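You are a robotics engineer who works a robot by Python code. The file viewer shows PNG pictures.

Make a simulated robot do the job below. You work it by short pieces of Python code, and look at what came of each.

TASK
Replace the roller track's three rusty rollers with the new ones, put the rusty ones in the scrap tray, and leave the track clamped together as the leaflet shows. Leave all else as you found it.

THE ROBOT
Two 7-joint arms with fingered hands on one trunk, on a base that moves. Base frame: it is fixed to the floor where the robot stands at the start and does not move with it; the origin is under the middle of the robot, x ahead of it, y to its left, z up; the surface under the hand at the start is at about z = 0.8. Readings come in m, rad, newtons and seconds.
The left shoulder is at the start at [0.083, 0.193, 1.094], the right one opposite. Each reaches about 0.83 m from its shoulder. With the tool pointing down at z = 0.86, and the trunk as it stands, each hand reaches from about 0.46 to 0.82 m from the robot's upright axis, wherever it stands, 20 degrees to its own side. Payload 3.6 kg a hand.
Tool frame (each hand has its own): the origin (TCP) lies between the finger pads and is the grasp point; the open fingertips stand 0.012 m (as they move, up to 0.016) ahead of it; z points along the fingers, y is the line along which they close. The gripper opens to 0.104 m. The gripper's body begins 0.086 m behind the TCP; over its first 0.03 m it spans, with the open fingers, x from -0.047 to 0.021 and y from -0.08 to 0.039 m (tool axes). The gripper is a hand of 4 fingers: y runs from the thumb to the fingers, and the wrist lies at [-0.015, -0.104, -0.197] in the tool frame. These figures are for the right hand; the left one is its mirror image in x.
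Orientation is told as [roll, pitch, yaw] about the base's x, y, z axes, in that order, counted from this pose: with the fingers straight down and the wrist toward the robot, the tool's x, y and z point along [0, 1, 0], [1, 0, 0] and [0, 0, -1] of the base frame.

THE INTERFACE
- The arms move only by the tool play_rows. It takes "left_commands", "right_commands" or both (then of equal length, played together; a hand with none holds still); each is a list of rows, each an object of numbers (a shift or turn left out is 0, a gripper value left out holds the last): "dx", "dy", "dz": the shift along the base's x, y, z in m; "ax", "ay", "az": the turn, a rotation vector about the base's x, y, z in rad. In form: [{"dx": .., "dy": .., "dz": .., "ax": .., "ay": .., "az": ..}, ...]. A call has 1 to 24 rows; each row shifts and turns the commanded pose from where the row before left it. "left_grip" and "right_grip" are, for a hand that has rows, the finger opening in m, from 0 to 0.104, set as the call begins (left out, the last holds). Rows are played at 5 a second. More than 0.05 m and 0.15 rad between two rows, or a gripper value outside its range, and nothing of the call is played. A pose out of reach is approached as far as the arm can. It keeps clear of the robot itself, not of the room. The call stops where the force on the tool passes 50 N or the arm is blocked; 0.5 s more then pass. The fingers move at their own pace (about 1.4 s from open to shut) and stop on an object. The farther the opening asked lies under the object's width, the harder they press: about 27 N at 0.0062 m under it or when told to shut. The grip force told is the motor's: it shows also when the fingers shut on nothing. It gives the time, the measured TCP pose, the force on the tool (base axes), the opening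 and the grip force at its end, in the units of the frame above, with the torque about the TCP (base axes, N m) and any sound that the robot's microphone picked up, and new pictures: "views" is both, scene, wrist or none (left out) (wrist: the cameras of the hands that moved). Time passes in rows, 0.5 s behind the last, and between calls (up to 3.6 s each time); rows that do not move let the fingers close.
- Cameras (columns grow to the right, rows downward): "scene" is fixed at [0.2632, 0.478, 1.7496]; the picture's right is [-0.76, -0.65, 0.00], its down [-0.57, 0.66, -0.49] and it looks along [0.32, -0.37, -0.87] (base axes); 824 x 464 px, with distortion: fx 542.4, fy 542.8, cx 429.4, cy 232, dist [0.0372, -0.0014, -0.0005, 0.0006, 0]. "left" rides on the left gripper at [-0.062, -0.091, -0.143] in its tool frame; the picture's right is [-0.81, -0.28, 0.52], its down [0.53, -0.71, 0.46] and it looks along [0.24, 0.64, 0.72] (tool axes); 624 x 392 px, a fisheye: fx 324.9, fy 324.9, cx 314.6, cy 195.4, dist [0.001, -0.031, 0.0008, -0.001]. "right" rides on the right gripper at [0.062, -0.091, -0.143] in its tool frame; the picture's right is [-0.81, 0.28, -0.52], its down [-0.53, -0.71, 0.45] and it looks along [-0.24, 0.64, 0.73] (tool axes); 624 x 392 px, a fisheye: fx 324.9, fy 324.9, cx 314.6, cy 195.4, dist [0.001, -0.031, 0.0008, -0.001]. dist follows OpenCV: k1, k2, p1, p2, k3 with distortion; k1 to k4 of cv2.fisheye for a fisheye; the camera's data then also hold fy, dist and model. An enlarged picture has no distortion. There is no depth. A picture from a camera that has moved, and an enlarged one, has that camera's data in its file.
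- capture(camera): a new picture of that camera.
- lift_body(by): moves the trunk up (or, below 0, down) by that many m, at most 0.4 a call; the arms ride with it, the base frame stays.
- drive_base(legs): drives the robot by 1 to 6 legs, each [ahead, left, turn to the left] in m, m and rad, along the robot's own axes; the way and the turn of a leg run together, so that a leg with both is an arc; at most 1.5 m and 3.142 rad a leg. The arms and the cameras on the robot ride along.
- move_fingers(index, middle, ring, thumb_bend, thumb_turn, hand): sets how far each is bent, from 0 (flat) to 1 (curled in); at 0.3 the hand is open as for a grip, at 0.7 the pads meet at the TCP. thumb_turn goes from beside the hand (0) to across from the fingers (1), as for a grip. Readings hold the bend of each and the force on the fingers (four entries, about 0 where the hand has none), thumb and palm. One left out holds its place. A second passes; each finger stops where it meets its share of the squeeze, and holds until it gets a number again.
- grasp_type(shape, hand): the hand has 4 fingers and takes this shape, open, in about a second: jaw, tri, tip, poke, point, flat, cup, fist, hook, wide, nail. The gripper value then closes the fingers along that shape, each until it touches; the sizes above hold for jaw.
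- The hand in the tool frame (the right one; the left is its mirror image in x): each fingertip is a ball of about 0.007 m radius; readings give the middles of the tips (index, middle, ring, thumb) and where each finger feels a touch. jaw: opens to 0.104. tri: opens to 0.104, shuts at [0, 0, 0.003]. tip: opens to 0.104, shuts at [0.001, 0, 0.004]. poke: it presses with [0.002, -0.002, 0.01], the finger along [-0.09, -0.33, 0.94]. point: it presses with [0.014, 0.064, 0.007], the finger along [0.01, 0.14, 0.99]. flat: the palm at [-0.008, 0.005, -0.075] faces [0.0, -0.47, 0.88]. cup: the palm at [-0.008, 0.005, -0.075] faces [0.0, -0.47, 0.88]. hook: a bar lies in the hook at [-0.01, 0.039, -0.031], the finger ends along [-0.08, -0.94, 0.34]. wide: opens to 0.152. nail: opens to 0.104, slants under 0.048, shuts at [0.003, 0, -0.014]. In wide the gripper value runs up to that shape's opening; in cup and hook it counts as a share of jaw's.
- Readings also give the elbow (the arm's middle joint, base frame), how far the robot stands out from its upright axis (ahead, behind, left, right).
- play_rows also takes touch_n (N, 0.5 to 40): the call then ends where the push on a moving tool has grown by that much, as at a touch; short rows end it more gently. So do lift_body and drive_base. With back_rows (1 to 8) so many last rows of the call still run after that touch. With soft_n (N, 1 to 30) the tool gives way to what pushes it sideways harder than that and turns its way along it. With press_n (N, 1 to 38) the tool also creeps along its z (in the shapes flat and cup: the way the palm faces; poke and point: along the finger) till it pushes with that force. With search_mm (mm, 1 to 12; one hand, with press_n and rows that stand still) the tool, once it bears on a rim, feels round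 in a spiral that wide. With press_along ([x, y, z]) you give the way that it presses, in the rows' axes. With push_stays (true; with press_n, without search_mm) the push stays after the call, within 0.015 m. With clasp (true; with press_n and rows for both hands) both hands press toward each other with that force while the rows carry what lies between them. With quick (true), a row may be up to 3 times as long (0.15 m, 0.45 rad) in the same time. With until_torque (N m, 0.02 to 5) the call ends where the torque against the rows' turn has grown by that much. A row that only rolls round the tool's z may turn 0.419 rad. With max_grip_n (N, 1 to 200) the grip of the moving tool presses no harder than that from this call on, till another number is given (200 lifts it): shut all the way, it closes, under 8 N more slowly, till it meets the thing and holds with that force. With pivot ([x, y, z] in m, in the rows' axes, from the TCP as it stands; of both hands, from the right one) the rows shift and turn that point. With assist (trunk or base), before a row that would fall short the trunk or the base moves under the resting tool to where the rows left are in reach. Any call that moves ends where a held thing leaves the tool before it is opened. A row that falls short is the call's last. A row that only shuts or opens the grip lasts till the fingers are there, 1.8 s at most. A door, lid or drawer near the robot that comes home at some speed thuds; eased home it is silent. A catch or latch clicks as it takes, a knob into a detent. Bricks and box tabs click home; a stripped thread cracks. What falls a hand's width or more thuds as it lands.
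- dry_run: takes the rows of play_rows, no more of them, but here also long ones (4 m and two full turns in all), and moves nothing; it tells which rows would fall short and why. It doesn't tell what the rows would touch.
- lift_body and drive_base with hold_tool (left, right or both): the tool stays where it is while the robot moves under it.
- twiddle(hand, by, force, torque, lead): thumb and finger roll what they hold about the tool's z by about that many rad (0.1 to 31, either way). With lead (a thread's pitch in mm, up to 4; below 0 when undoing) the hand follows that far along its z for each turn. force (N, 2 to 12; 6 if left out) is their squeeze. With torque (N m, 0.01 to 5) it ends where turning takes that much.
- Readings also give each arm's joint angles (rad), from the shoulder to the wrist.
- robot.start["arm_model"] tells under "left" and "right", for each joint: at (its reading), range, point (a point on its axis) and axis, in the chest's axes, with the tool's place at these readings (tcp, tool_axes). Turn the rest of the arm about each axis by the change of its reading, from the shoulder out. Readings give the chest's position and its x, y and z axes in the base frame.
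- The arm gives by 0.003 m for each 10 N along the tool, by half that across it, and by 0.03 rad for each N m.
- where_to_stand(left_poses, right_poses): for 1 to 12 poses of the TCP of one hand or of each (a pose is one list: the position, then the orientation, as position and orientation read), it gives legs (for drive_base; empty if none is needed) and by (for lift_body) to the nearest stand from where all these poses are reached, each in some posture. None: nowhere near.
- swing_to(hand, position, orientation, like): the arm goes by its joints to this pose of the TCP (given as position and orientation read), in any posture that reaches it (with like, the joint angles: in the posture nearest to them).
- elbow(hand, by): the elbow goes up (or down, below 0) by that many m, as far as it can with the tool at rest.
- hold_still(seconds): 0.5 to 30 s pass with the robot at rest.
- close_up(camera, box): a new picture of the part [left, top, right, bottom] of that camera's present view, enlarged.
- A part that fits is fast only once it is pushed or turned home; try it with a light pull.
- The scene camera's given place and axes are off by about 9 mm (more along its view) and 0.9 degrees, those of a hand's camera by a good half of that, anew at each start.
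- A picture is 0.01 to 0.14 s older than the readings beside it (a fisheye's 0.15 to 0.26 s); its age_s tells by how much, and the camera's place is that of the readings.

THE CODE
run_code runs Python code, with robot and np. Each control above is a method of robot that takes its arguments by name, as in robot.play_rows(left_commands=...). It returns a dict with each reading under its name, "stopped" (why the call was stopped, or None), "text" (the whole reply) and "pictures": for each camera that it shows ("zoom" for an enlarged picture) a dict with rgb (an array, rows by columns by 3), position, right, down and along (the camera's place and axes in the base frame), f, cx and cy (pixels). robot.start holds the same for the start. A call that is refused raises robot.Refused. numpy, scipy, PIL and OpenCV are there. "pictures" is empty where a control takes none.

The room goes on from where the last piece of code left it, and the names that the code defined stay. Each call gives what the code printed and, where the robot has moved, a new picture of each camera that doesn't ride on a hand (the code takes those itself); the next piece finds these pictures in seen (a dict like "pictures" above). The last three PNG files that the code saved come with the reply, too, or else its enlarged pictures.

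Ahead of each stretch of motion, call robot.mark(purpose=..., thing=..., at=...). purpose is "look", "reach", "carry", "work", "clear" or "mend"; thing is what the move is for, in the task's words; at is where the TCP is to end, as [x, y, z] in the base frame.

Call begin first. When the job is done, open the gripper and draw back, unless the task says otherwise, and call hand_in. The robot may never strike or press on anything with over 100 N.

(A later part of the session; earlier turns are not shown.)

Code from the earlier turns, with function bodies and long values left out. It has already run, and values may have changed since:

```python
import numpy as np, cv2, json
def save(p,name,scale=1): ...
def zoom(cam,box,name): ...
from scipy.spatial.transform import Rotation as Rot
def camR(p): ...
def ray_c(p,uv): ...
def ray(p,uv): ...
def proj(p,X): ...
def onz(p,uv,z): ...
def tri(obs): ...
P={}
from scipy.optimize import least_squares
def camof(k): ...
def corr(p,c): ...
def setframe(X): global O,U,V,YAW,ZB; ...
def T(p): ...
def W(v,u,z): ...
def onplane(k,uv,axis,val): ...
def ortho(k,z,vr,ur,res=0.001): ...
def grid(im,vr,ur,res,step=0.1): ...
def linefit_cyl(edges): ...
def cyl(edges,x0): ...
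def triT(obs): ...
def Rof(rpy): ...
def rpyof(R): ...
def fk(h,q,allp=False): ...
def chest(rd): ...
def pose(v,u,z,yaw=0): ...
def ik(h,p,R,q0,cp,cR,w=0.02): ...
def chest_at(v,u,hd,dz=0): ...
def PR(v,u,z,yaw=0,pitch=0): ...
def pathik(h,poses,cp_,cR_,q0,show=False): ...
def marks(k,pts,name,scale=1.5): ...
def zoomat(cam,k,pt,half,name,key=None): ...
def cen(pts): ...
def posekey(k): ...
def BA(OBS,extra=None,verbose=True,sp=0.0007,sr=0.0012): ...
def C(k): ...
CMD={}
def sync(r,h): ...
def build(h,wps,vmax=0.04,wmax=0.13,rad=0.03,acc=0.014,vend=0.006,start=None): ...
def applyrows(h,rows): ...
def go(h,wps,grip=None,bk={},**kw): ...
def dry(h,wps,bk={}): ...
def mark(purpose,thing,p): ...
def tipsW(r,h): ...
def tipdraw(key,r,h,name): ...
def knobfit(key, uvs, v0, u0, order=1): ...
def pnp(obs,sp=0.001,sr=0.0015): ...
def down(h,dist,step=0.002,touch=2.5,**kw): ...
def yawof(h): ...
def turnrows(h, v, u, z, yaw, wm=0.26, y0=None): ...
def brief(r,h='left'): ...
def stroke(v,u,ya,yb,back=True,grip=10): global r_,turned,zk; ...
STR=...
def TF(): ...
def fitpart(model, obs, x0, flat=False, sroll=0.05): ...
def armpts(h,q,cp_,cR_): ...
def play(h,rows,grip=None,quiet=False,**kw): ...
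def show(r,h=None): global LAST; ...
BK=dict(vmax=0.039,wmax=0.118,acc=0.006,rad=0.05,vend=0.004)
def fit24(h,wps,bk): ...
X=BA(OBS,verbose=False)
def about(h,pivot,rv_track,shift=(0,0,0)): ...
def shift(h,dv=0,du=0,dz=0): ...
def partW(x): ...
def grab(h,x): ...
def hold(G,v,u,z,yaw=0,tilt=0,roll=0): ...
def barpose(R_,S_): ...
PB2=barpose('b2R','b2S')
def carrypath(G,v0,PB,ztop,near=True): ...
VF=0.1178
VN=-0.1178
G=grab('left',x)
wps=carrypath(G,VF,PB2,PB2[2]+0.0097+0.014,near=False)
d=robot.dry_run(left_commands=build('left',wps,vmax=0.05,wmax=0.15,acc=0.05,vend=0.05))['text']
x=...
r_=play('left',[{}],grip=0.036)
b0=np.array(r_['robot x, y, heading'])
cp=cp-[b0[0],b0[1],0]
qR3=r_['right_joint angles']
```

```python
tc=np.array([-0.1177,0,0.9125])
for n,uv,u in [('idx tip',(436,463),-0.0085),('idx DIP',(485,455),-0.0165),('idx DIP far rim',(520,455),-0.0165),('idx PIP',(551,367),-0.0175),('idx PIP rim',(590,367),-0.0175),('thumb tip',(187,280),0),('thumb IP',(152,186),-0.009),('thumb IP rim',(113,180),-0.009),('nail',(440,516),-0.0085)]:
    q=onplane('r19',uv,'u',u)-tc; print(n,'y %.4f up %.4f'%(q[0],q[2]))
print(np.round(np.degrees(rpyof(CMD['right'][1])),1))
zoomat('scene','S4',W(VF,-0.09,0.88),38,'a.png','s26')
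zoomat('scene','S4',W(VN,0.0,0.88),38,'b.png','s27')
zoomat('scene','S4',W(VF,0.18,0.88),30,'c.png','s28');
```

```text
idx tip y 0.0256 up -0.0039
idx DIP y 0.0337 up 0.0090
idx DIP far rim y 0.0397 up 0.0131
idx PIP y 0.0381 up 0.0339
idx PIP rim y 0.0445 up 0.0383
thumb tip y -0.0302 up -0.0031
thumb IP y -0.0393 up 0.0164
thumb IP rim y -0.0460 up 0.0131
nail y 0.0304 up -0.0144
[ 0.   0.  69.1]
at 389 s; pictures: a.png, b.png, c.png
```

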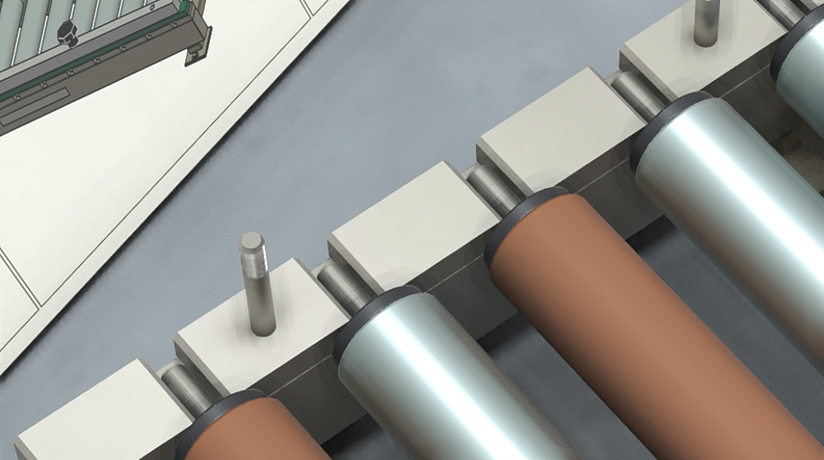

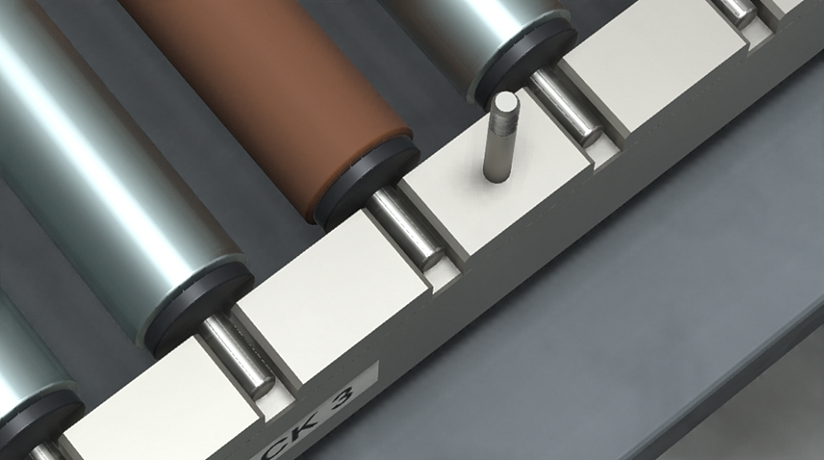

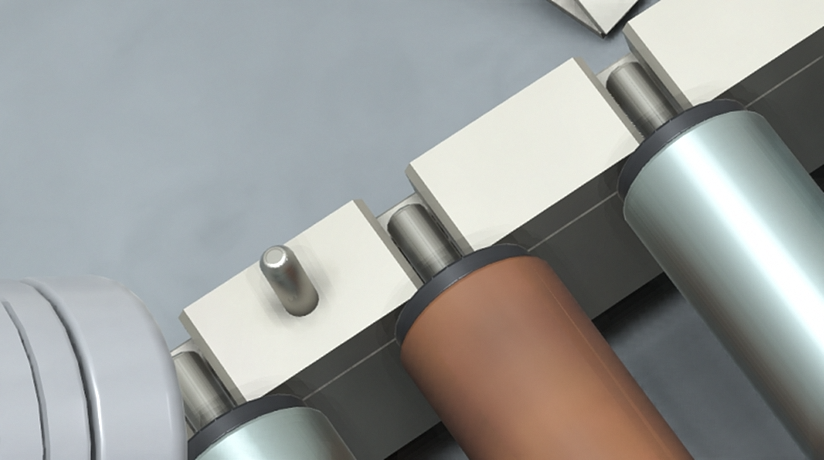

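```python
print('axle near ends',[onplane('s27',uv,'z',0.8775) for uv in[(433,260),(594,136),(264,390)]])
print('notch edges',[onplane('s27',uv,'z',0.8829) for uv in[(429,286),(470,258),(588,161),(630,133)]])
print(cyl([('s27',(125,0)),('s27',(305,215)),('s27',(289,0)),('s27',(408,128)),('s26',(495,282)),('s26',(680,458))][:4]+[('r13',(515,383)),('r13',(620,420))][:0],[0,0.8775,0.0194]))
p,R=CMD['left']
r_=go('left',[(p+[0,0,0.07],R),PR(-0.09,0.45,1.0,45)],bk=dict(vmax=0.04,wmax=0.13,acc=0.012,rad=0.045),quiet=True)
mark('reach','right rusty roller',W(0,-0.1197,0.88))
d=0.1075*V-0.0945*U
r_=robot.drive_base(legs=[[float(d[0]),float(d[1]),0.0]]); show(r_); print(r_['robot x, y, heading'],T(list(r_['robot x, y, heading'][:2])+[0]))
sync(r_,'left');sync(r_,'right')
P['S5']=r_['pictures']['scene']; P['R6']=robot.capture(camera='right')['pictures']['right']; marks('R6',[W(a,b,0.9061) for a in(VN,VF) for b in(-0.2095,0.2095)]+[X[k] for k in X if 'rack' in k],'a.png')
```

```text
axle near ends [array([-0.1258,  0.0001,  0.8775]), array([-0.1256, -0.0602,  0.8775]), array([-0.126 ,  0.0608,  0.8775])]
notch edges [array([-0.1325,  0.0073,  0.8829]), array([-0.1333, -0.007 ,  0.8829]), array([-0.1318, -0.052 ,  0.8829]), array([-0.1328, -0.067 ,  0.8829])]
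(array([ 0.2373,  1.7544, -0.    ]), array([0., 0., 0., 0.]))
t 393.5 left [0.019  0.3554 0.9994] rpy [-0.11  0.4  44.92] F [-0.1  0.3  0.3] Tq [-0.01 -0.   -0.04] w 0.0357 ff [0.1, 0.1, 0.0, 0.0, 0.0] touch None
t 393.5 right [ 0.1091 -0.4757  1.0705] rpy [ 0.06  0.11 79.93] F [ 0.4 -0.3  0.1] Tq [ 0.01  0.01 -0.02] w 0.1038 ff [0.0, 0.0, 0.0, 0.0, 0.1] touch None
[0.1351, 0.0993, -0.002] [-0.4109 -0.1686  0.    ]
at 393 s; pictures: scene, a.png
```

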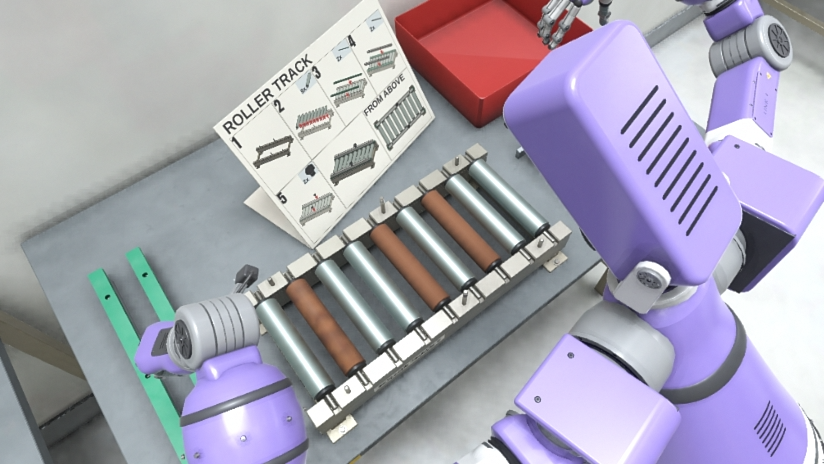

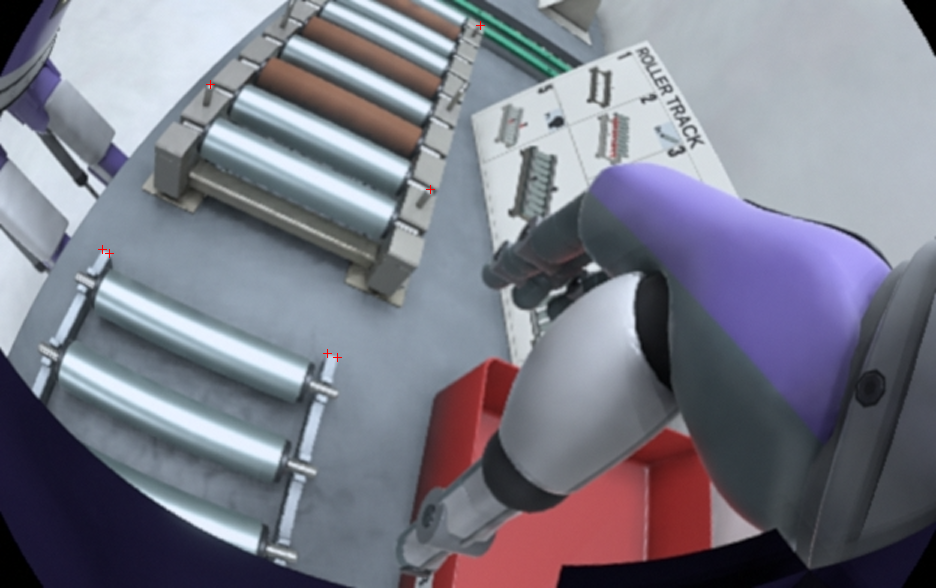

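```python
zoomat('right','R6',W(0.095,-0.455,0.83),85,'a.png','r24')
zoomat('right','R6',W(-0.13,-0.42,0.83),48,'b.png','r25')
zoomat('right','R6',W(VF,-0.225,0.885),40,'c.png','r26');
```

```text
at 393 s; pictures: a.png, b.png, c.png
```

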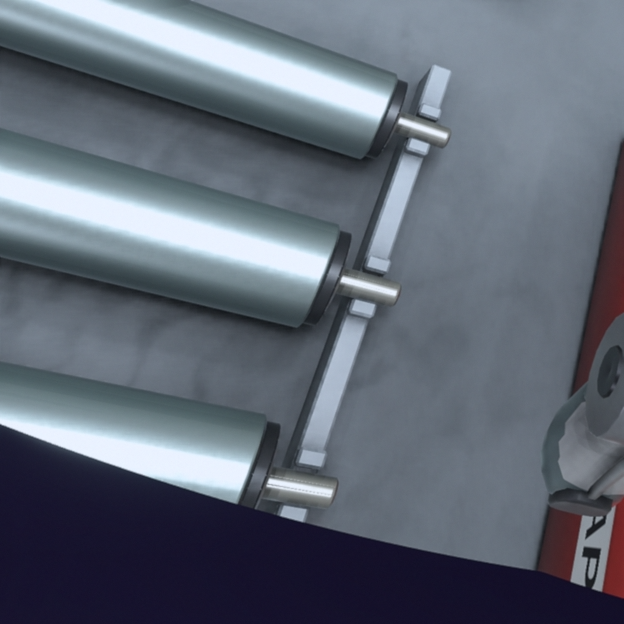

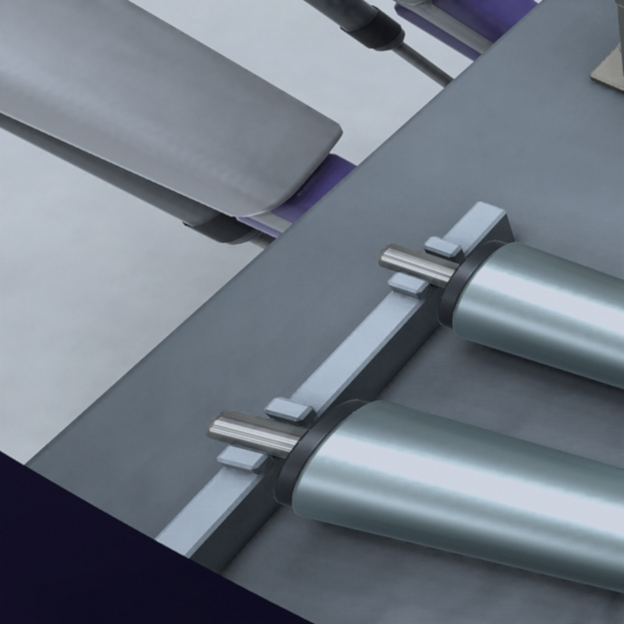

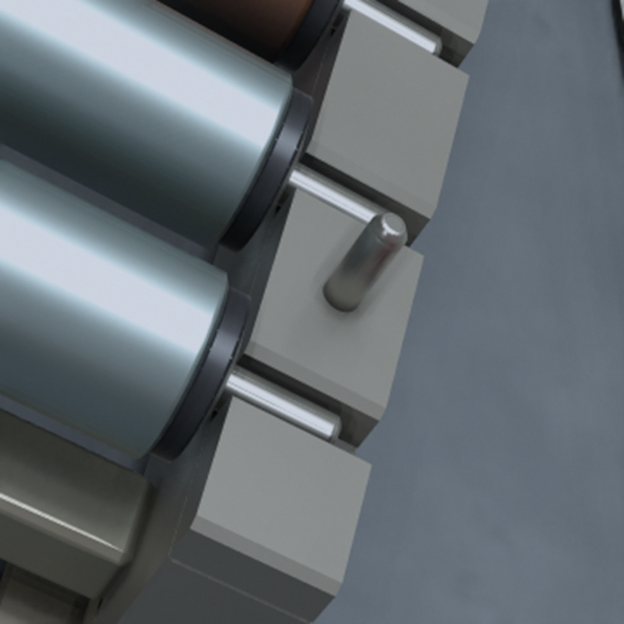

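```python
for a,b in [(('r24',(446,137)),('s6',(250,246))),(('r24',(397,294)),('s6',(382,158))),(('r24',(333,493)),('s6',(511,72))),(('r25',(386,257)),('s8',(315,351))),(('r25',(215,426)),('s8',(442,253)))]:
    print(triT([a,b]))
print([onplane('s8',uv,'z',0.829) for uv in [(315,351),(442,253),(563,158)]])
print('pin',triT([('r26',(392,225)),('s25',(331,382))]),onplane('r26',(336,428),'u',-0.2394))
PIT=0.05986
UR=[-2*PIT,0.0,3*PIT]; ZG=0.8805
g=robot.grasp_type(shape='tri',hand='right')
wps=[PR(0.0,UR[0]-0.02,0.98,90),PR(0.0,UR[0],0.915,90)]
print(robot.dry_run(right_commands=build('right',wps))['text'])
r_=go('right',wps,grip=0.041,bk=dict(acc=0.012,rad=0.05),views='wrist'); print(r_['right_fingertips'])
P['R7']=r_['pictures']['right']; marks('R7',[W(a,b,0.9061) for a in(VN,VF) for b in(-0.2095,0.2095)]+[W(a,UR[0],0.8775) for a in(-0.126,0.126)],'a.png')
zoomat('scene','S5',W(0,UR[0],0.9),50,'b.png','s29'); tipdraw('s29',r_,'right','b.png')
```

```text
(array([ 0.1063, -0.4007,  0.83  ]), [0.0001, 0.0001])
(array([ 0.1067, -0.4706,  0.8294]), [0.0003, 0.0003])
(array([ 0.1065, -0.5407,  0.8298]), [0.0004, 0.0004])
(array([-0.1438, -0.402 ,  0.8284]), [0.0005, 0.0005])
(array([-0.1442, -0.4718,  0.8283]), [0.0004, 0.0004])
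[array([-0.1443, -0.4018,  0.829 ]), array([-0.1446, -0.4715,  0.829 ]), array([-0.1445, -0.5411,  0.829 ])]
pin (array([ 0.1193, -0.2105,  0.9043]), [0.0003, 0.0003]) [ 0.1271 -0.2394  0.8765]
every row is in reach
right fingertips at the last pose, as now bent (base frame): [[0.549, 0.129, 0.912], [0.567, 0.126, 0.911], [0.57, 0.059, 0.965], [0.536, 0.012, 0.912]]
t 397.7 right [-0.001  -0.1207  0.9156] rpy [-0.17 -0.17 89.9 ] F [-0.3  0.4 -0.8] Tq [0.04 0.01 0.  ] w 0.0406 ff [0.1, 0.0, 0.0, 0.0, 0.0] touch None
   cmd [-0.     -0.1197  0.915 ] rows 14
[[0.0093, 0.0272, 0.0044], [-0.0095, 0.0279, 0.0044], [-0.0248, -0.0073, -0.0546], [0.0006, -0.0284, 0.0028]]
383 273 | 351 241 | 402 85 | 477 180 |
at 398 s; pictures: scene, a.png, b.png
```

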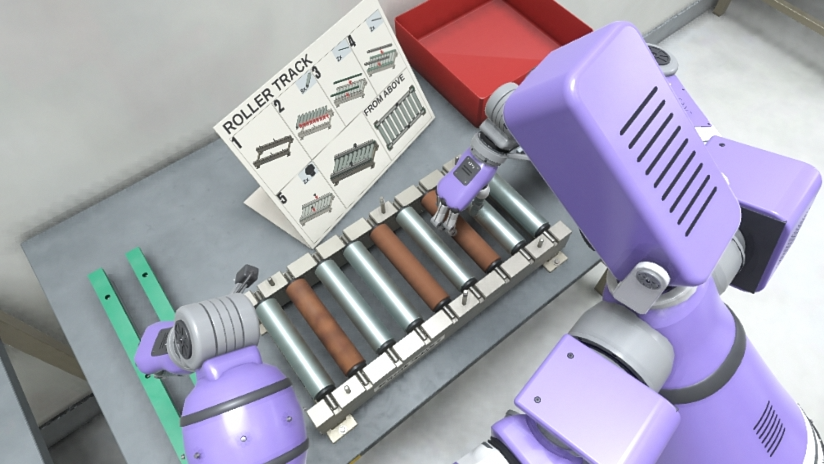

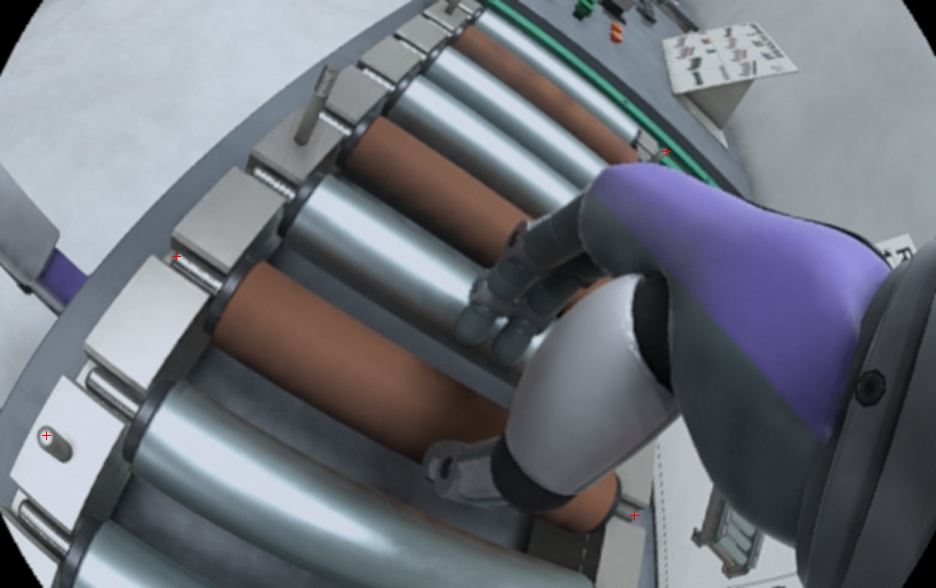

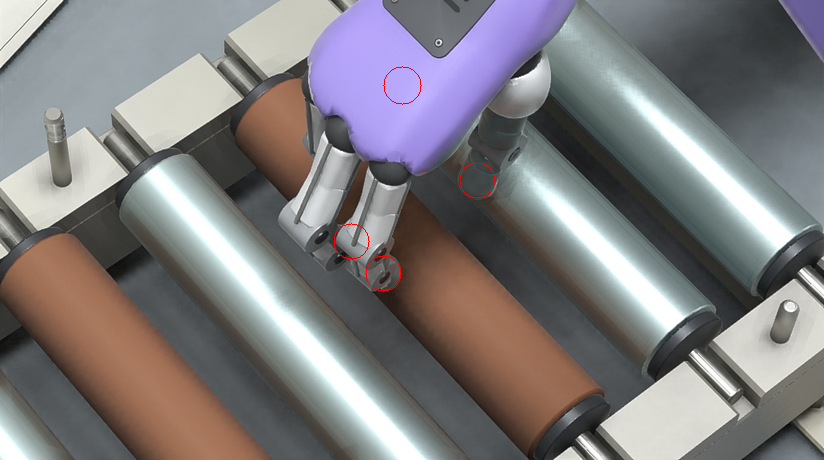

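```python
r_=down('right',0.915-ZG,0.0045,5.0)
if T(r_['right_position'])[2]<0.884:
    r_=play('right',[{}],grip=0.0,max_grip_n=22)
    mark('carry','right rusty roller',W(0.41,-0.515,0.83))
    r_=play('right',[{'dz':0.002},{'dz':0.003}]+[{'dz':0.005}]*5,touch_n=12,views='wrist')
P['R8']=robot.capture(camera='right')['pictures']['right']; p=T(r_['right_position'])
marks('R8',[W(a,UR[0],p[2]-0.0033) for a in(-0.126,0.126)],'a.png')
zoomat('scene','S5',W(0,UR[0],0.9),56,'b.png','s29');
```

```text
t 400.1 right [-0.0014 -0.1206  0.8827] rpy [-0.23 -0.4  89.9 ] F [ 0.6 -2.5  2.9] Tq [ 0.1  -0.   -0.03] w 0.0398 ff [0.1, 6.4, 0.0, 0.1, 0.1] touch [None, [-0.0079, 0.0458, -0.0021], None, None]
   STOP: stopped in row 8 (right hand): the force on the tool changed by as much as was asked; the commanded pose now l
   cmd [-0.     -0.1197  0.8827] rows 8
t 401.4 right [-0.0001 -0.1203  0.8827] rpy [-0.23 -0.17 89.9 ] F [ 0.2 -0.6  2.4] Tq [ 0.03  0.03 -0.03] w 0.0321 ff [11.0, 9.6, 0.0, 0.1, 18.8] touch [[0.0089, 0.0199, 0.0038], [-0.0088, 0.0202, 0.0042], None, [-0.0001, -0.019, 0.0035]]
   cmd [-0.     -0.1197  0.8827] rows 1
t 403.2 right [ 0.0004 -0.1183  0.9125] rpy [-0.23 -0.06 89.9 ] F [-0.2  0.5 -3.1] Tq [-0.02 -0.02  0.  ] w 0.031 ff [10.1, 8.2, 0.0, 0.1, 17.5] touch [[0.0091, 0.0193, 0.0051], [-0.0089, 0.0189, 0.0035], None, [0.0001, -0.0188, 0.0038]]
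   cmd [-0.     -0.1197  0.9127] rows 7
at 403 s; pictures: scene, a.png, b.png
```

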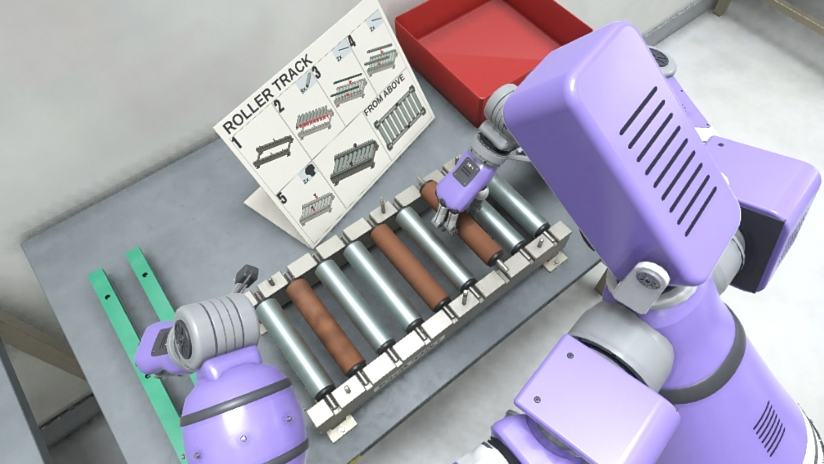

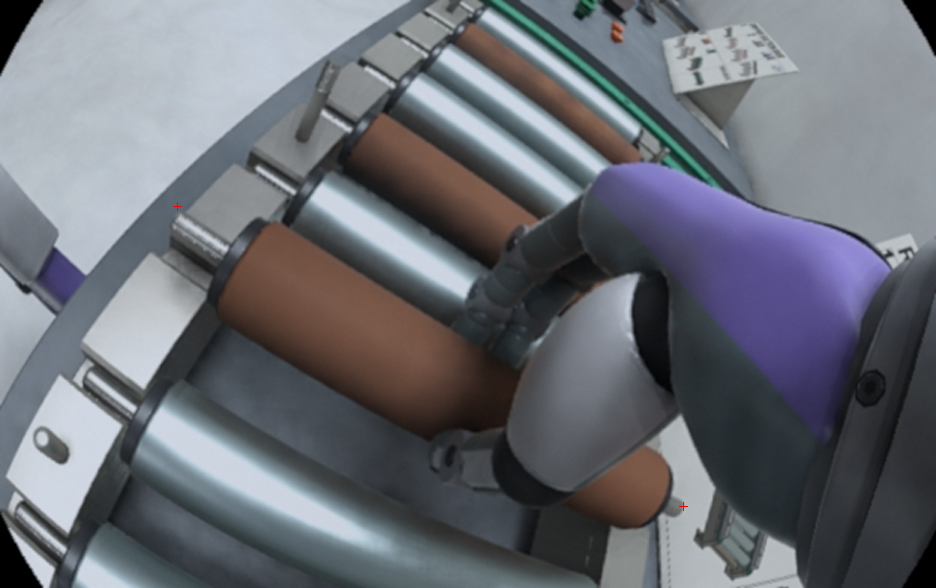

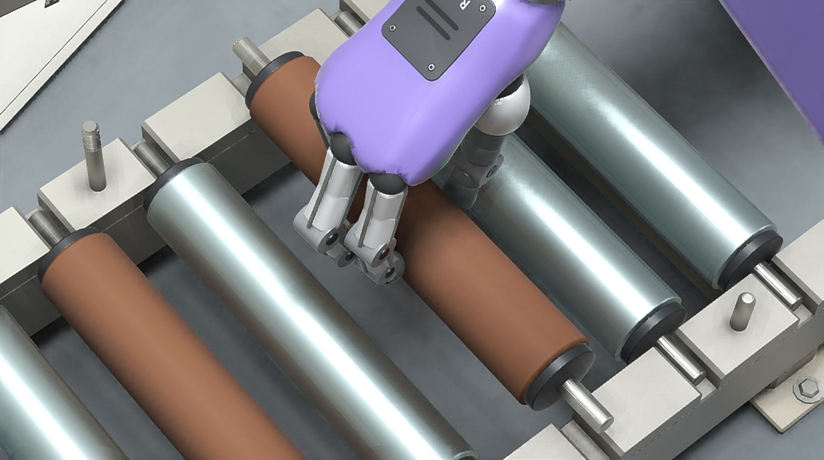

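```python
print(triT([('s7',(376,333)),('r5',(160,253)),('l1',(440,50))])[0],triT([('s7',(80,62)),('r5',(327,46))])[0],onplane('r5',(523,568),'z',0.902))
UT=-0.52
def to_tray(u0,v,pitch):
    return [PR(0,u0,0.975,90,pitch0),PR(0.06,-0.40,0.975,55,pitch0),PR(v-0.06,UT,0.965,3,pitch),PR(v,UT,0.935,0,pitch),PR(v,UT,0.845,0,pitch)]
pitch0=0
wps=to_tray(UR[0],0.41,-12)
d=robot.dry_run(right_commands=build('right',wps,vmax=0.05,wmax=0.15,acc=0.05,vend=0.05))['text']; print(d); assert 'every row' in d
BR=dict(vmax=0.04,wmax=0.125,acc=0.008,rad=0.05,vend=0.005)
r_=go('right',wps,bk=fit24('right',wps,BR))
r_=down('right',0.024,0.003,4.0,views='wrist')
P['R9']=r_['pictures']['right']; marks('R9',[],'a.png')
```

```text
[ 0.2075 -0.3508  0.9012] [ 0.5154 -0.3551  0.9031] [ 0.204  -0.6846  0.902 ]
every row is in reach
right fingertips at the last pose, as now bent (base frame): [[0.899, -0.395, 0.846], [0.896, -0.413, 0.847], [0.852, -0.421, 0.908], [0.852, -0.396, 0.837]]
t 408.5 right [ 0.4086 -0.5199  0.8423] rpy [ -0.34 -12.03   0.23] F [ 0.   1.  -3.2] Tq [0.04 0.01 0.02] w 0.0307 ff [10.0, 7.7, 0.0, 0.0, 17.9] touch [[0.009, 0.0194, 0.0047], [-0.0089, 0.019, 0.0037], None, [-0.0005, -0.0185, 0.004]]
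   cmd [ 0.41  -0.52   0.845] rows 24
t 410.1 right [ 0.4099 -0.5196  0.8342] rpy [ -0.34 -11.97   0.23] F [-0.7  0.2 -1.2] Tq [-0.05 -0.03 -0.01] w 0.0307 ff [10.4, 8.1, 0.0, 0.1, 18.4] touch [[0.009, 0.0188, 0.0038], [-0.0096, 0.0193, 0.0044], None, [-0.0006, -0.0189, 0.0042]]
   STOP: stopped in row 6 (right hand): the force on the tool changed by as much as was asked; the commanded pose now l
   cmd [ 0.41   -0.52    0.8342] rows 8
at 410 s; pictures: scene, a.png
```

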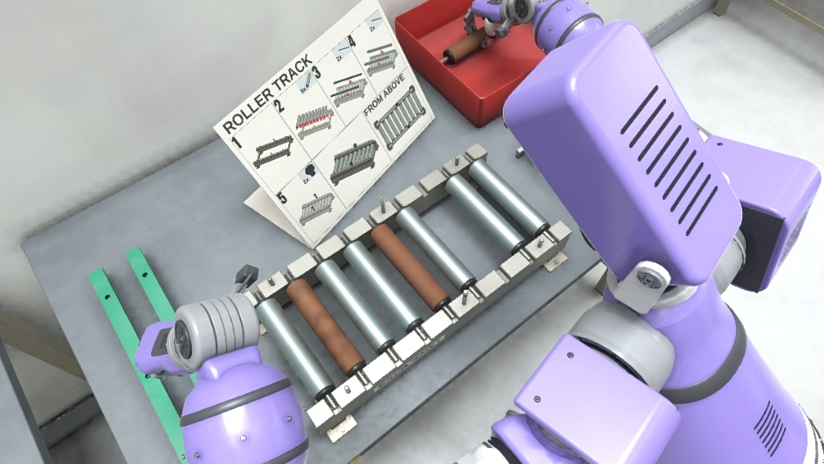

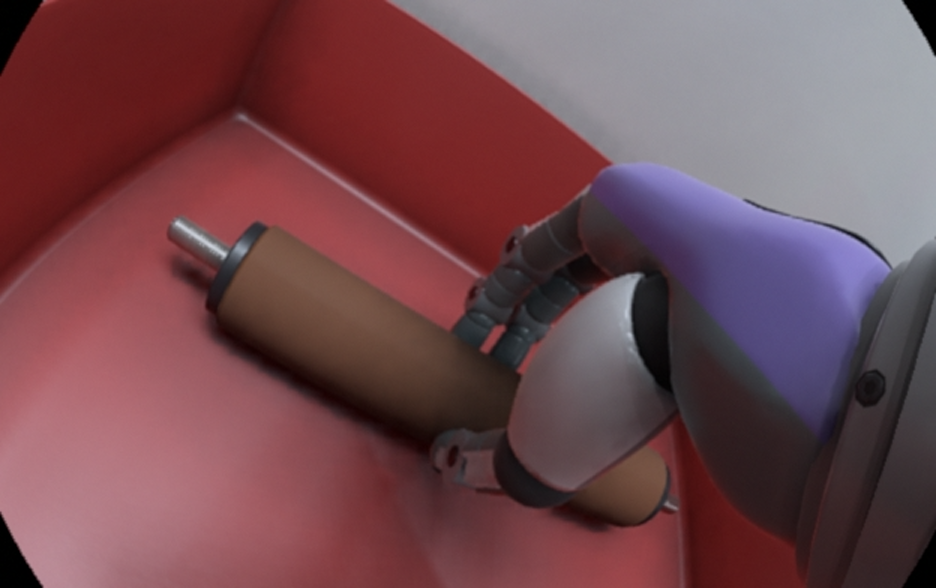

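```python
NEW=[(-0.019,-0.4013),(-0.019,-0.4712),(-0.019,-0.541)]; PIT8=-8
def fetch_new(i):
    global r_
    p,R=CMD['right']; v,u=NEW[i]
    mark('clear','rusty roller in the scrap tray',p+[0,0,0.12])
    r_=play('right',[{}],grip=0.046,quiet=True)
    mark('reach','new roller',W(v,u,0.834))
    pt=T(p)
    wps=[(p+[0,0,0.125],R),PR(0.13,(pt[1]+u)/2,0.965,45,PIT8),PR(v,u-0.0008,0.92,90.3,PIT8),PR(v,u-0.0008,0.834,90.3,PIT8)]
    d=robot.dry_run(right_commands=build('right',wps,vmax=0.05,wmax=0.15,acc=0.05,vend=0.05))['text']; assert 'every row' in d,d
    r_=go('right',wps,bk=fit24('right',wps,dict(vmax=0.045,wmax=0.145,acc=0.01,rad=0.04,vend=0.004)),views='wrist')
    P['Rn']=r_['pictures']['right']; marks('Rn',[W(v+a,u,0.829) for a in(-0.1255,0.1255)],'a.png')
fetch_new(0)
zoomat('scene','S5',W(0.36,-0.5,0.85),60,'b.png','s30');
```

```text
t 416.1 right [-0.0199 -0.4026  0.8337] rpy [-0.17 -8.02 90.36] F [0.3 0.6 0.5] Tq [ 0.02  0.01 -0.01] w 0.0459 ff [0.0, 0.0, 0.1, 0.1, 0.1] touch None
   cmd [-0.019  -0.4021  0.834 ] rows 20
at 416 s; pictures: scene, a.png, b.png
```

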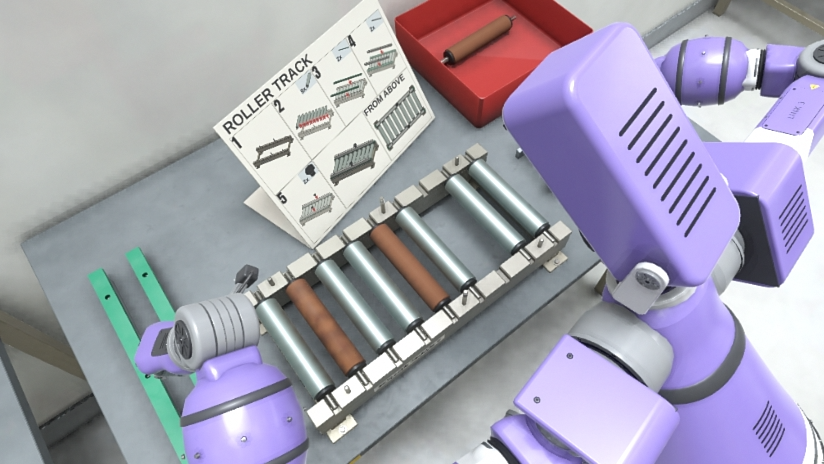

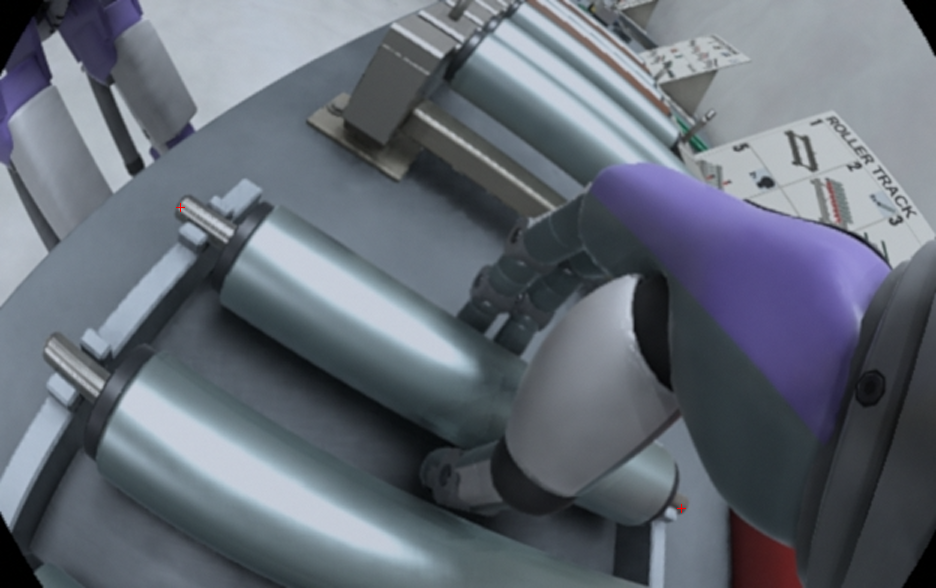

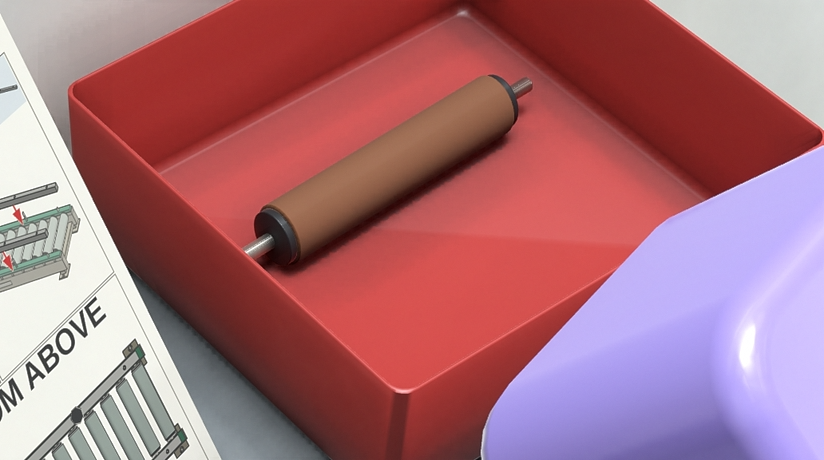

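```python
def bring_new(i):
    global r_
    v,u=NEW[i]
    r_=play('right',[{}],grip=0.0,max_grip_n=22)
    mark('carry','new roller',W(0,UR[i],0.882))
    wps=[PR(v,u-0.0008,0.96,90.3,PIT8),PR(0,UR[i]-0.0008,0.96,90,PIT8),PR(0,UR[i]-0.0008,0.908,90,PIT8)]
    r_=go('right',wps,bk=fit24('right',wps,dict(vmax=0.04,wmax=0.125,acc=0.007,rad=0.04,vend=0.004)),views='wrist')
    P['Rn']=r_['pictures']['right']
    zoomat('scene','S5',W(VF-0.005,UR[i],0.893),24,'a.png','sa')
    zoomat('scene','S5',W(VN+0.005,UR[i],0.893),24,'b.png','sb')
    zoomat('right','Rn',W(VN+0.003,UR[i],0.893),42,'c.png','ra')
bring_new(0)
```

```text
t 417.2 right [-0.0198 -0.4026  0.8336] rpy [-0.06 -8.02 90.36] F [ 0.   0.5 -0.2] Tq [-0.03  0.    0.  ] w 0.0369 ff [5.0, 4.7, 0.1, 0.0, 9.0] touch [[0.0096, 0.0229, 0.0029], [-0.0087, 0.0214, 0.0027], None, [0.0005, -0.0177, 0.0038]]
   cmd [-0.019  -0.4021  0.834 ] rows 1
t 420.7 right [ 0.0006 -0.1192  0.9065] rpy [-0.11 -8.25 90.07] F [ 0.3  1.6 -3.3] Tq [-0.01 -0.    0.  ] w 0.0321 ff [10.0, 8.8, 0.0, 0.0, 19.6] touch [[0.008, 0.0221, 0.0047], [-0.0089, 0.022, 0.0047], None, [-0.0002, -0.0181, 0.0048]]
   cmd [-0.     -0.1205  0.908 ] rows 16
at 421 s; pictures: scene, a.png, b.png, c.png
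```

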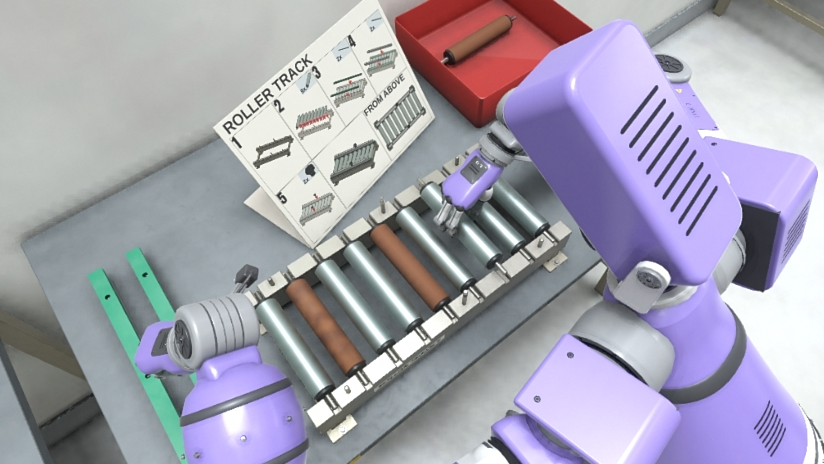

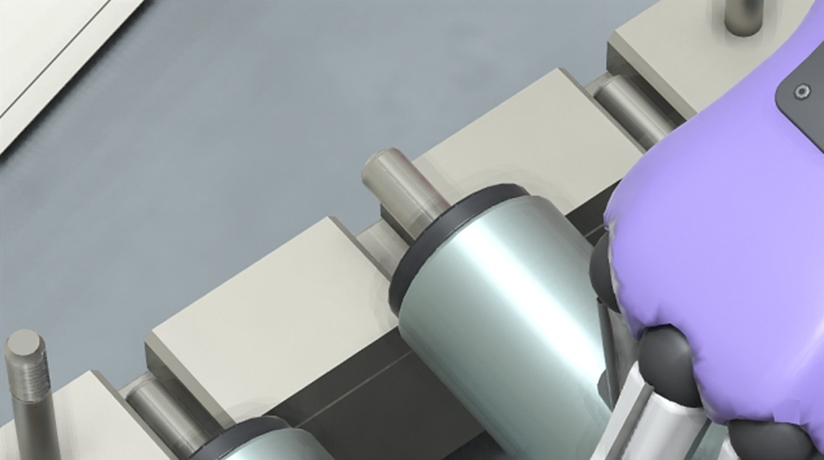

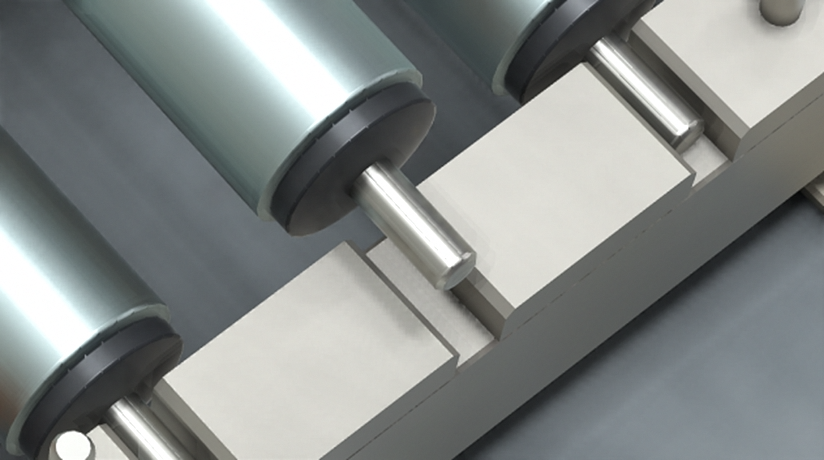

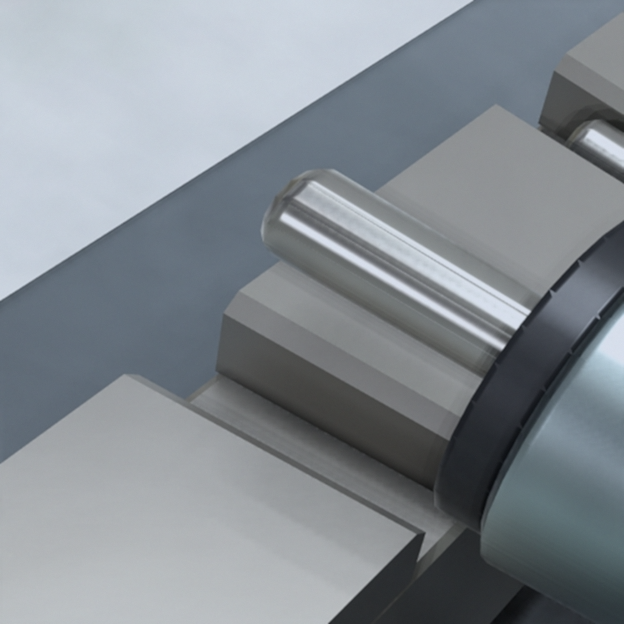

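```python
ROL={'N':(-0.1256,0,0),'F':(0.1256,0,0)}
def fitroller(obs,u0):
    rs=[(ray(C(k),uv),np.array(ROL[n])) for k,uv,n in obs]; pc=T(CMD['right'][0])
    def pt(x,m): return O+TF()@(x[:3]+Rot.from_euler('xyz',[0,x[3],x[4]]).apply(m))
    s=least_squares(lambda x:np.r_[np.ravel([np.cross(pt(x,m)-o,d)/0.0004 for (o,d),m in rs]),x[3]/0.05,(x[2]-pc[2]+0.005)/0.004],[0,u0,0.9,0,0],x_scale=0.001); x=s.x
    print('centre',x[:3],'du',round(x[1]-u0,4),'tilt,yaw',np.degrees(x[3:]).round(2),'ends',T(pt(x,np.array(ROL['N']))),T(pt(x,np.array(ROL['F']))),'res',np.abs(s.fun[:-2]).max()*0.4)
    return x
zoomat('right','Rn',W(VF,UR[0],0.9),22,'a.png','rb')
x=fitroller([('sb',(460,270),'N'),('ra',(290,206),'N'),('sa',(378,166),'F')],UR[0])
print('notch',onplane('sb',(459,355),'z',0.8829),onplane('sb',(513,310),'z',0.8829),onplane('sb',(344,240),'z',0.8829),onplane('ra',(127,374),'z',0.8829),onplane('ra',(238,292),'z',0.8829),onplane('ra',(417,532),'z',0.8829),onplane('sa',(329,216),'z',0.8829))
```

```text
centre [ 0.0002 -0.1186  0.9008] du 0.0011 tilt,yaw [ 0.1  -0.76] ends [-0.1254 -0.1169  0.901 ] [ 0.1258 -0.1203  0.9006] res 0.38779321051710114
notch [-0.1334 -0.1129  0.8829] [-0.1328 -0.1268  0.8829] [-0.1028 -0.112   0.8829] [-0.1294 -0.1294  0.8829] [-0.1295 -0.1149  0.8829] [-0.1007 -0.1292  0.8829] [ 0.1323 -0.1122  0.8829]
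at 421 s; pictures: a.png
```

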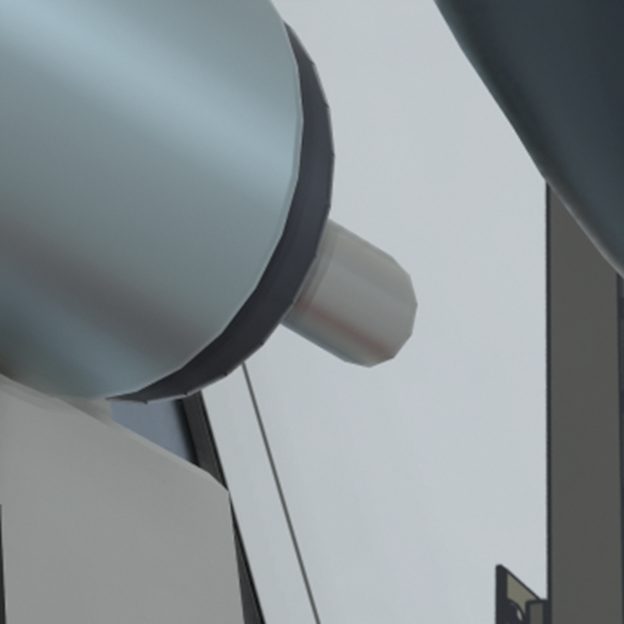

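```python
ZR=0.8829
def notch(u0,side,vv): return W(vv,u0+side*0.0074,ZR)
pnp([('ra',(127,374),notch(UR[0],-1,-0.1327)),('ra',(238,292),notch(UR[0],1,-0.1327)),('ra',(417,532),notch(UR[0],-1,-0.1029)),('ra',(497,104),notch(UR[0]+PIT,-1,-0.1327))],sp=0.002)
x=fitroller([('sb',(460,270),'N'),('ra',(290,206),'N'),('sa',(378,166),'F'),('rb',(383,313),'F')],UR[0])
```

```text
pnp [ 0.0017 -0.0025 -0.0039  0.0002  0.0002  0.0006] max res mm 0.11964137365640115
centre [-0.0013 -0.1173  0.9051] du 0.0025 tilt,yaw [-0.52 -0.61] ends [-0.1269 -0.1159  0.9039] [ 0.1242 -0.1186  0.9062] res 1.2386210344348947
at 421 s; pictures: none, as the robot has not moved
```

```python
def seat(dv,du,dyaw,i):
    global r_
    pc=T(CMD['right'][0])
    r_=go('right',[about('right',pc,(0,0,dyaw),(dv,du,-0.012))],bk=dict(vmax=0.006,acc=0.004,vend=0.004),quiet=True)
    r_=down('right',0.02,0.0025,5.0,views='wrist')
    P['Rn']=r_['pictures']['right']
    zoomat('scene','S5',W(VF-0.005,UR[i],0.88),24,'a.png','sa')
    zoomat('scene','S5',W(VN+0.005,UR[i],0.88),24,'b.png','sb')
seat(0.0005,-0.0017,0.7,0)
```

```text
t 424.0 right [-0.0002 -0.1214  0.8805] rpy [-0.29 -8.08 90.99] F [ 1.1  0.  -2.5] Tq [0.01 0.04 0.  ] w 0.0321 ff [10.3, 9.3, 0.0, 0.0, 20.3] touch [[0.0081, 0.0216, 0.0043], [-0.0087, 0.0223, 0.005], None, [0.0001, -0.0182, 0.0041]]
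   STOP: stopped in row 8 (right hand): the force on the tool changed by as much as was asked; the commanded pose now l
   cmd [ 0.0005 -0.1222  0.8805] rows 8
at 424 s; pictures: scene, a.png, b.png
```

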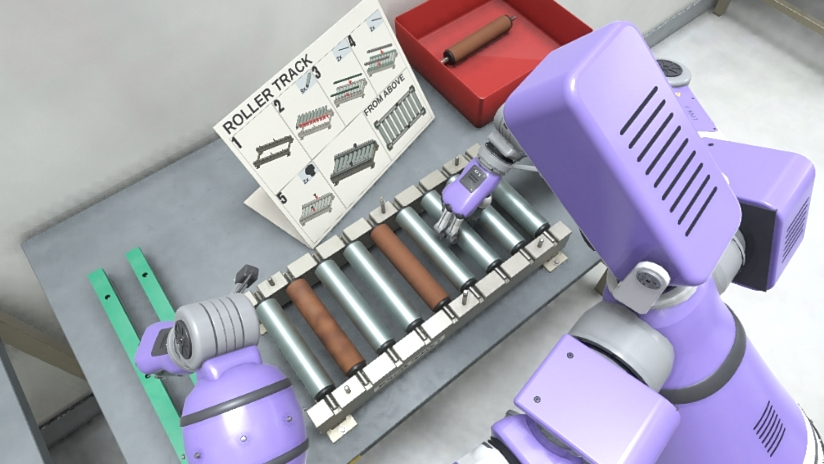

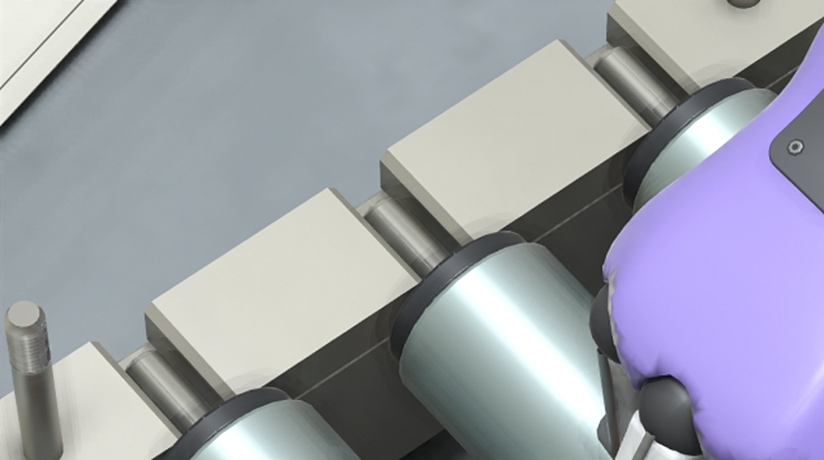

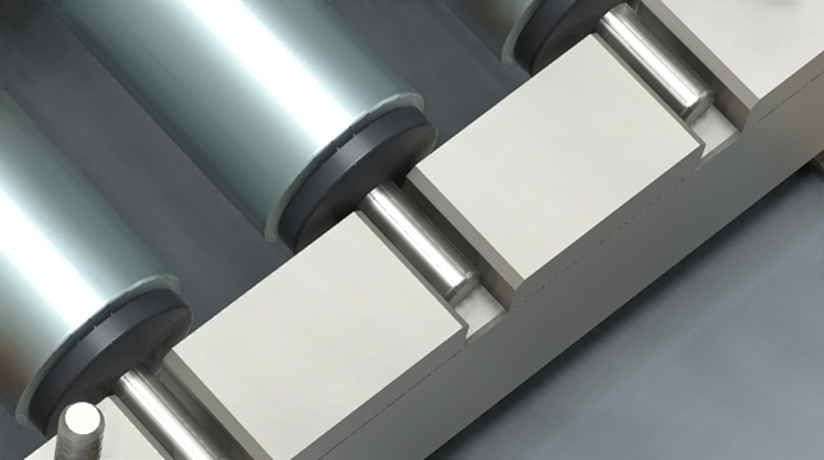

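```python
def next_rusty(i):
    global r_
    p,R=CMD['right']
    mark('clear','new roller',p+[0,0,0.05])
    r_=play('right',[{}],grip=0.043,quiet=True)
    mark('reach','rusty roller',W(0,UR[i],0.881))
    wps=[(p+0.001*U+[0,0,0.062],R),PR(0,UR[i]-0.001,0.945,90,PIT8),PR(0,UR[i]-0.001,0.902,90,PIT8)]
    r_=go('right',wps,bk=dict(vmax=0.035,acc=0.007,rad=0.03,vend=0.006))
    r_=down('right',0.902-0.8815,0.0042,5.0)
    if T(r_['right_position'])[2]<0.8845:
        r_=play('right',[{}],grip=0.0,max_grip_n=22)
        mark('carry','rusty roller',W([0.41,0.345,0.285][i],UT,0.834))
        r_=play('right',[{'dz':0.002},{'dz':0.003}]+[{'dz':0.005}]*3,touch_n=12,views='wrist')
    P['Rn']=robot.capture(camera='right')['pictures']['right']; marks('Rn',[],'a.png')
next_rusty(1)
```

```text
t 427.8 right [-0.0005 -0.      0.9011] rpy [-0.17 -7.96 89.9 ] F [-0.7 -0.2  0.9] Tq [ 0.02  0.01 -0.03] w 0.0441 ff [0.0, 0.0, 0.0, 0.0, 0.0] touch None
   cmd [-0.    -0.001  0.902] rows 10
t 429.2 right [-0.0011 -0.0002  0.8821] rpy [-0.11 -7.79 89.96] F [-0.6  2.1  3.5] Tq [-0.14  0.04 -0.03] w 0.0429 ff [0.0, 0.0, 0.1, 0.0, 3.4] touch [None, None, None, [-0.0003, -0.0448, -0.0125]]
   cmd [-0.     -0.001   0.8815] rows 5
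t 430.5 right [-0.0028  0.0006  0.882 ] rpy [ 0.   -7.79 90.01] F [-0.1  0.8  1.6] Tq [-0.01  0.03  0.  ] w 0.0321 ff [10.6, 9.1, 0.1, 0.0, 19.5] touch [[0.0083, 0.0199, 0.0049], [-0.0089, 0.0201, 0.0033], None, [-0.0001, -0.0185, 0.0037]]
   cmd [-0.     -0.001   0.8815] rows 1
t 432.0 right [ 0.0004 -0.      0.9012] rpy [ 0.06 -7.85 90.07] F [ 0.2 -0.2 -3.7] Tq [-0.01  0.04  0.01] w 0.0312 ff [9.8, 8.6, 0.0, 0.0, 19.2] touch [[0.0081, 0.0197, 0.0048], [-0.0082, 0.0197, 0.0038], None, [-0.0002, -0.0188, 0.0042]]
   cmd [-0.     -0.001   0.9015] rows 5
at 432 s; pictures: scene, a.png
```

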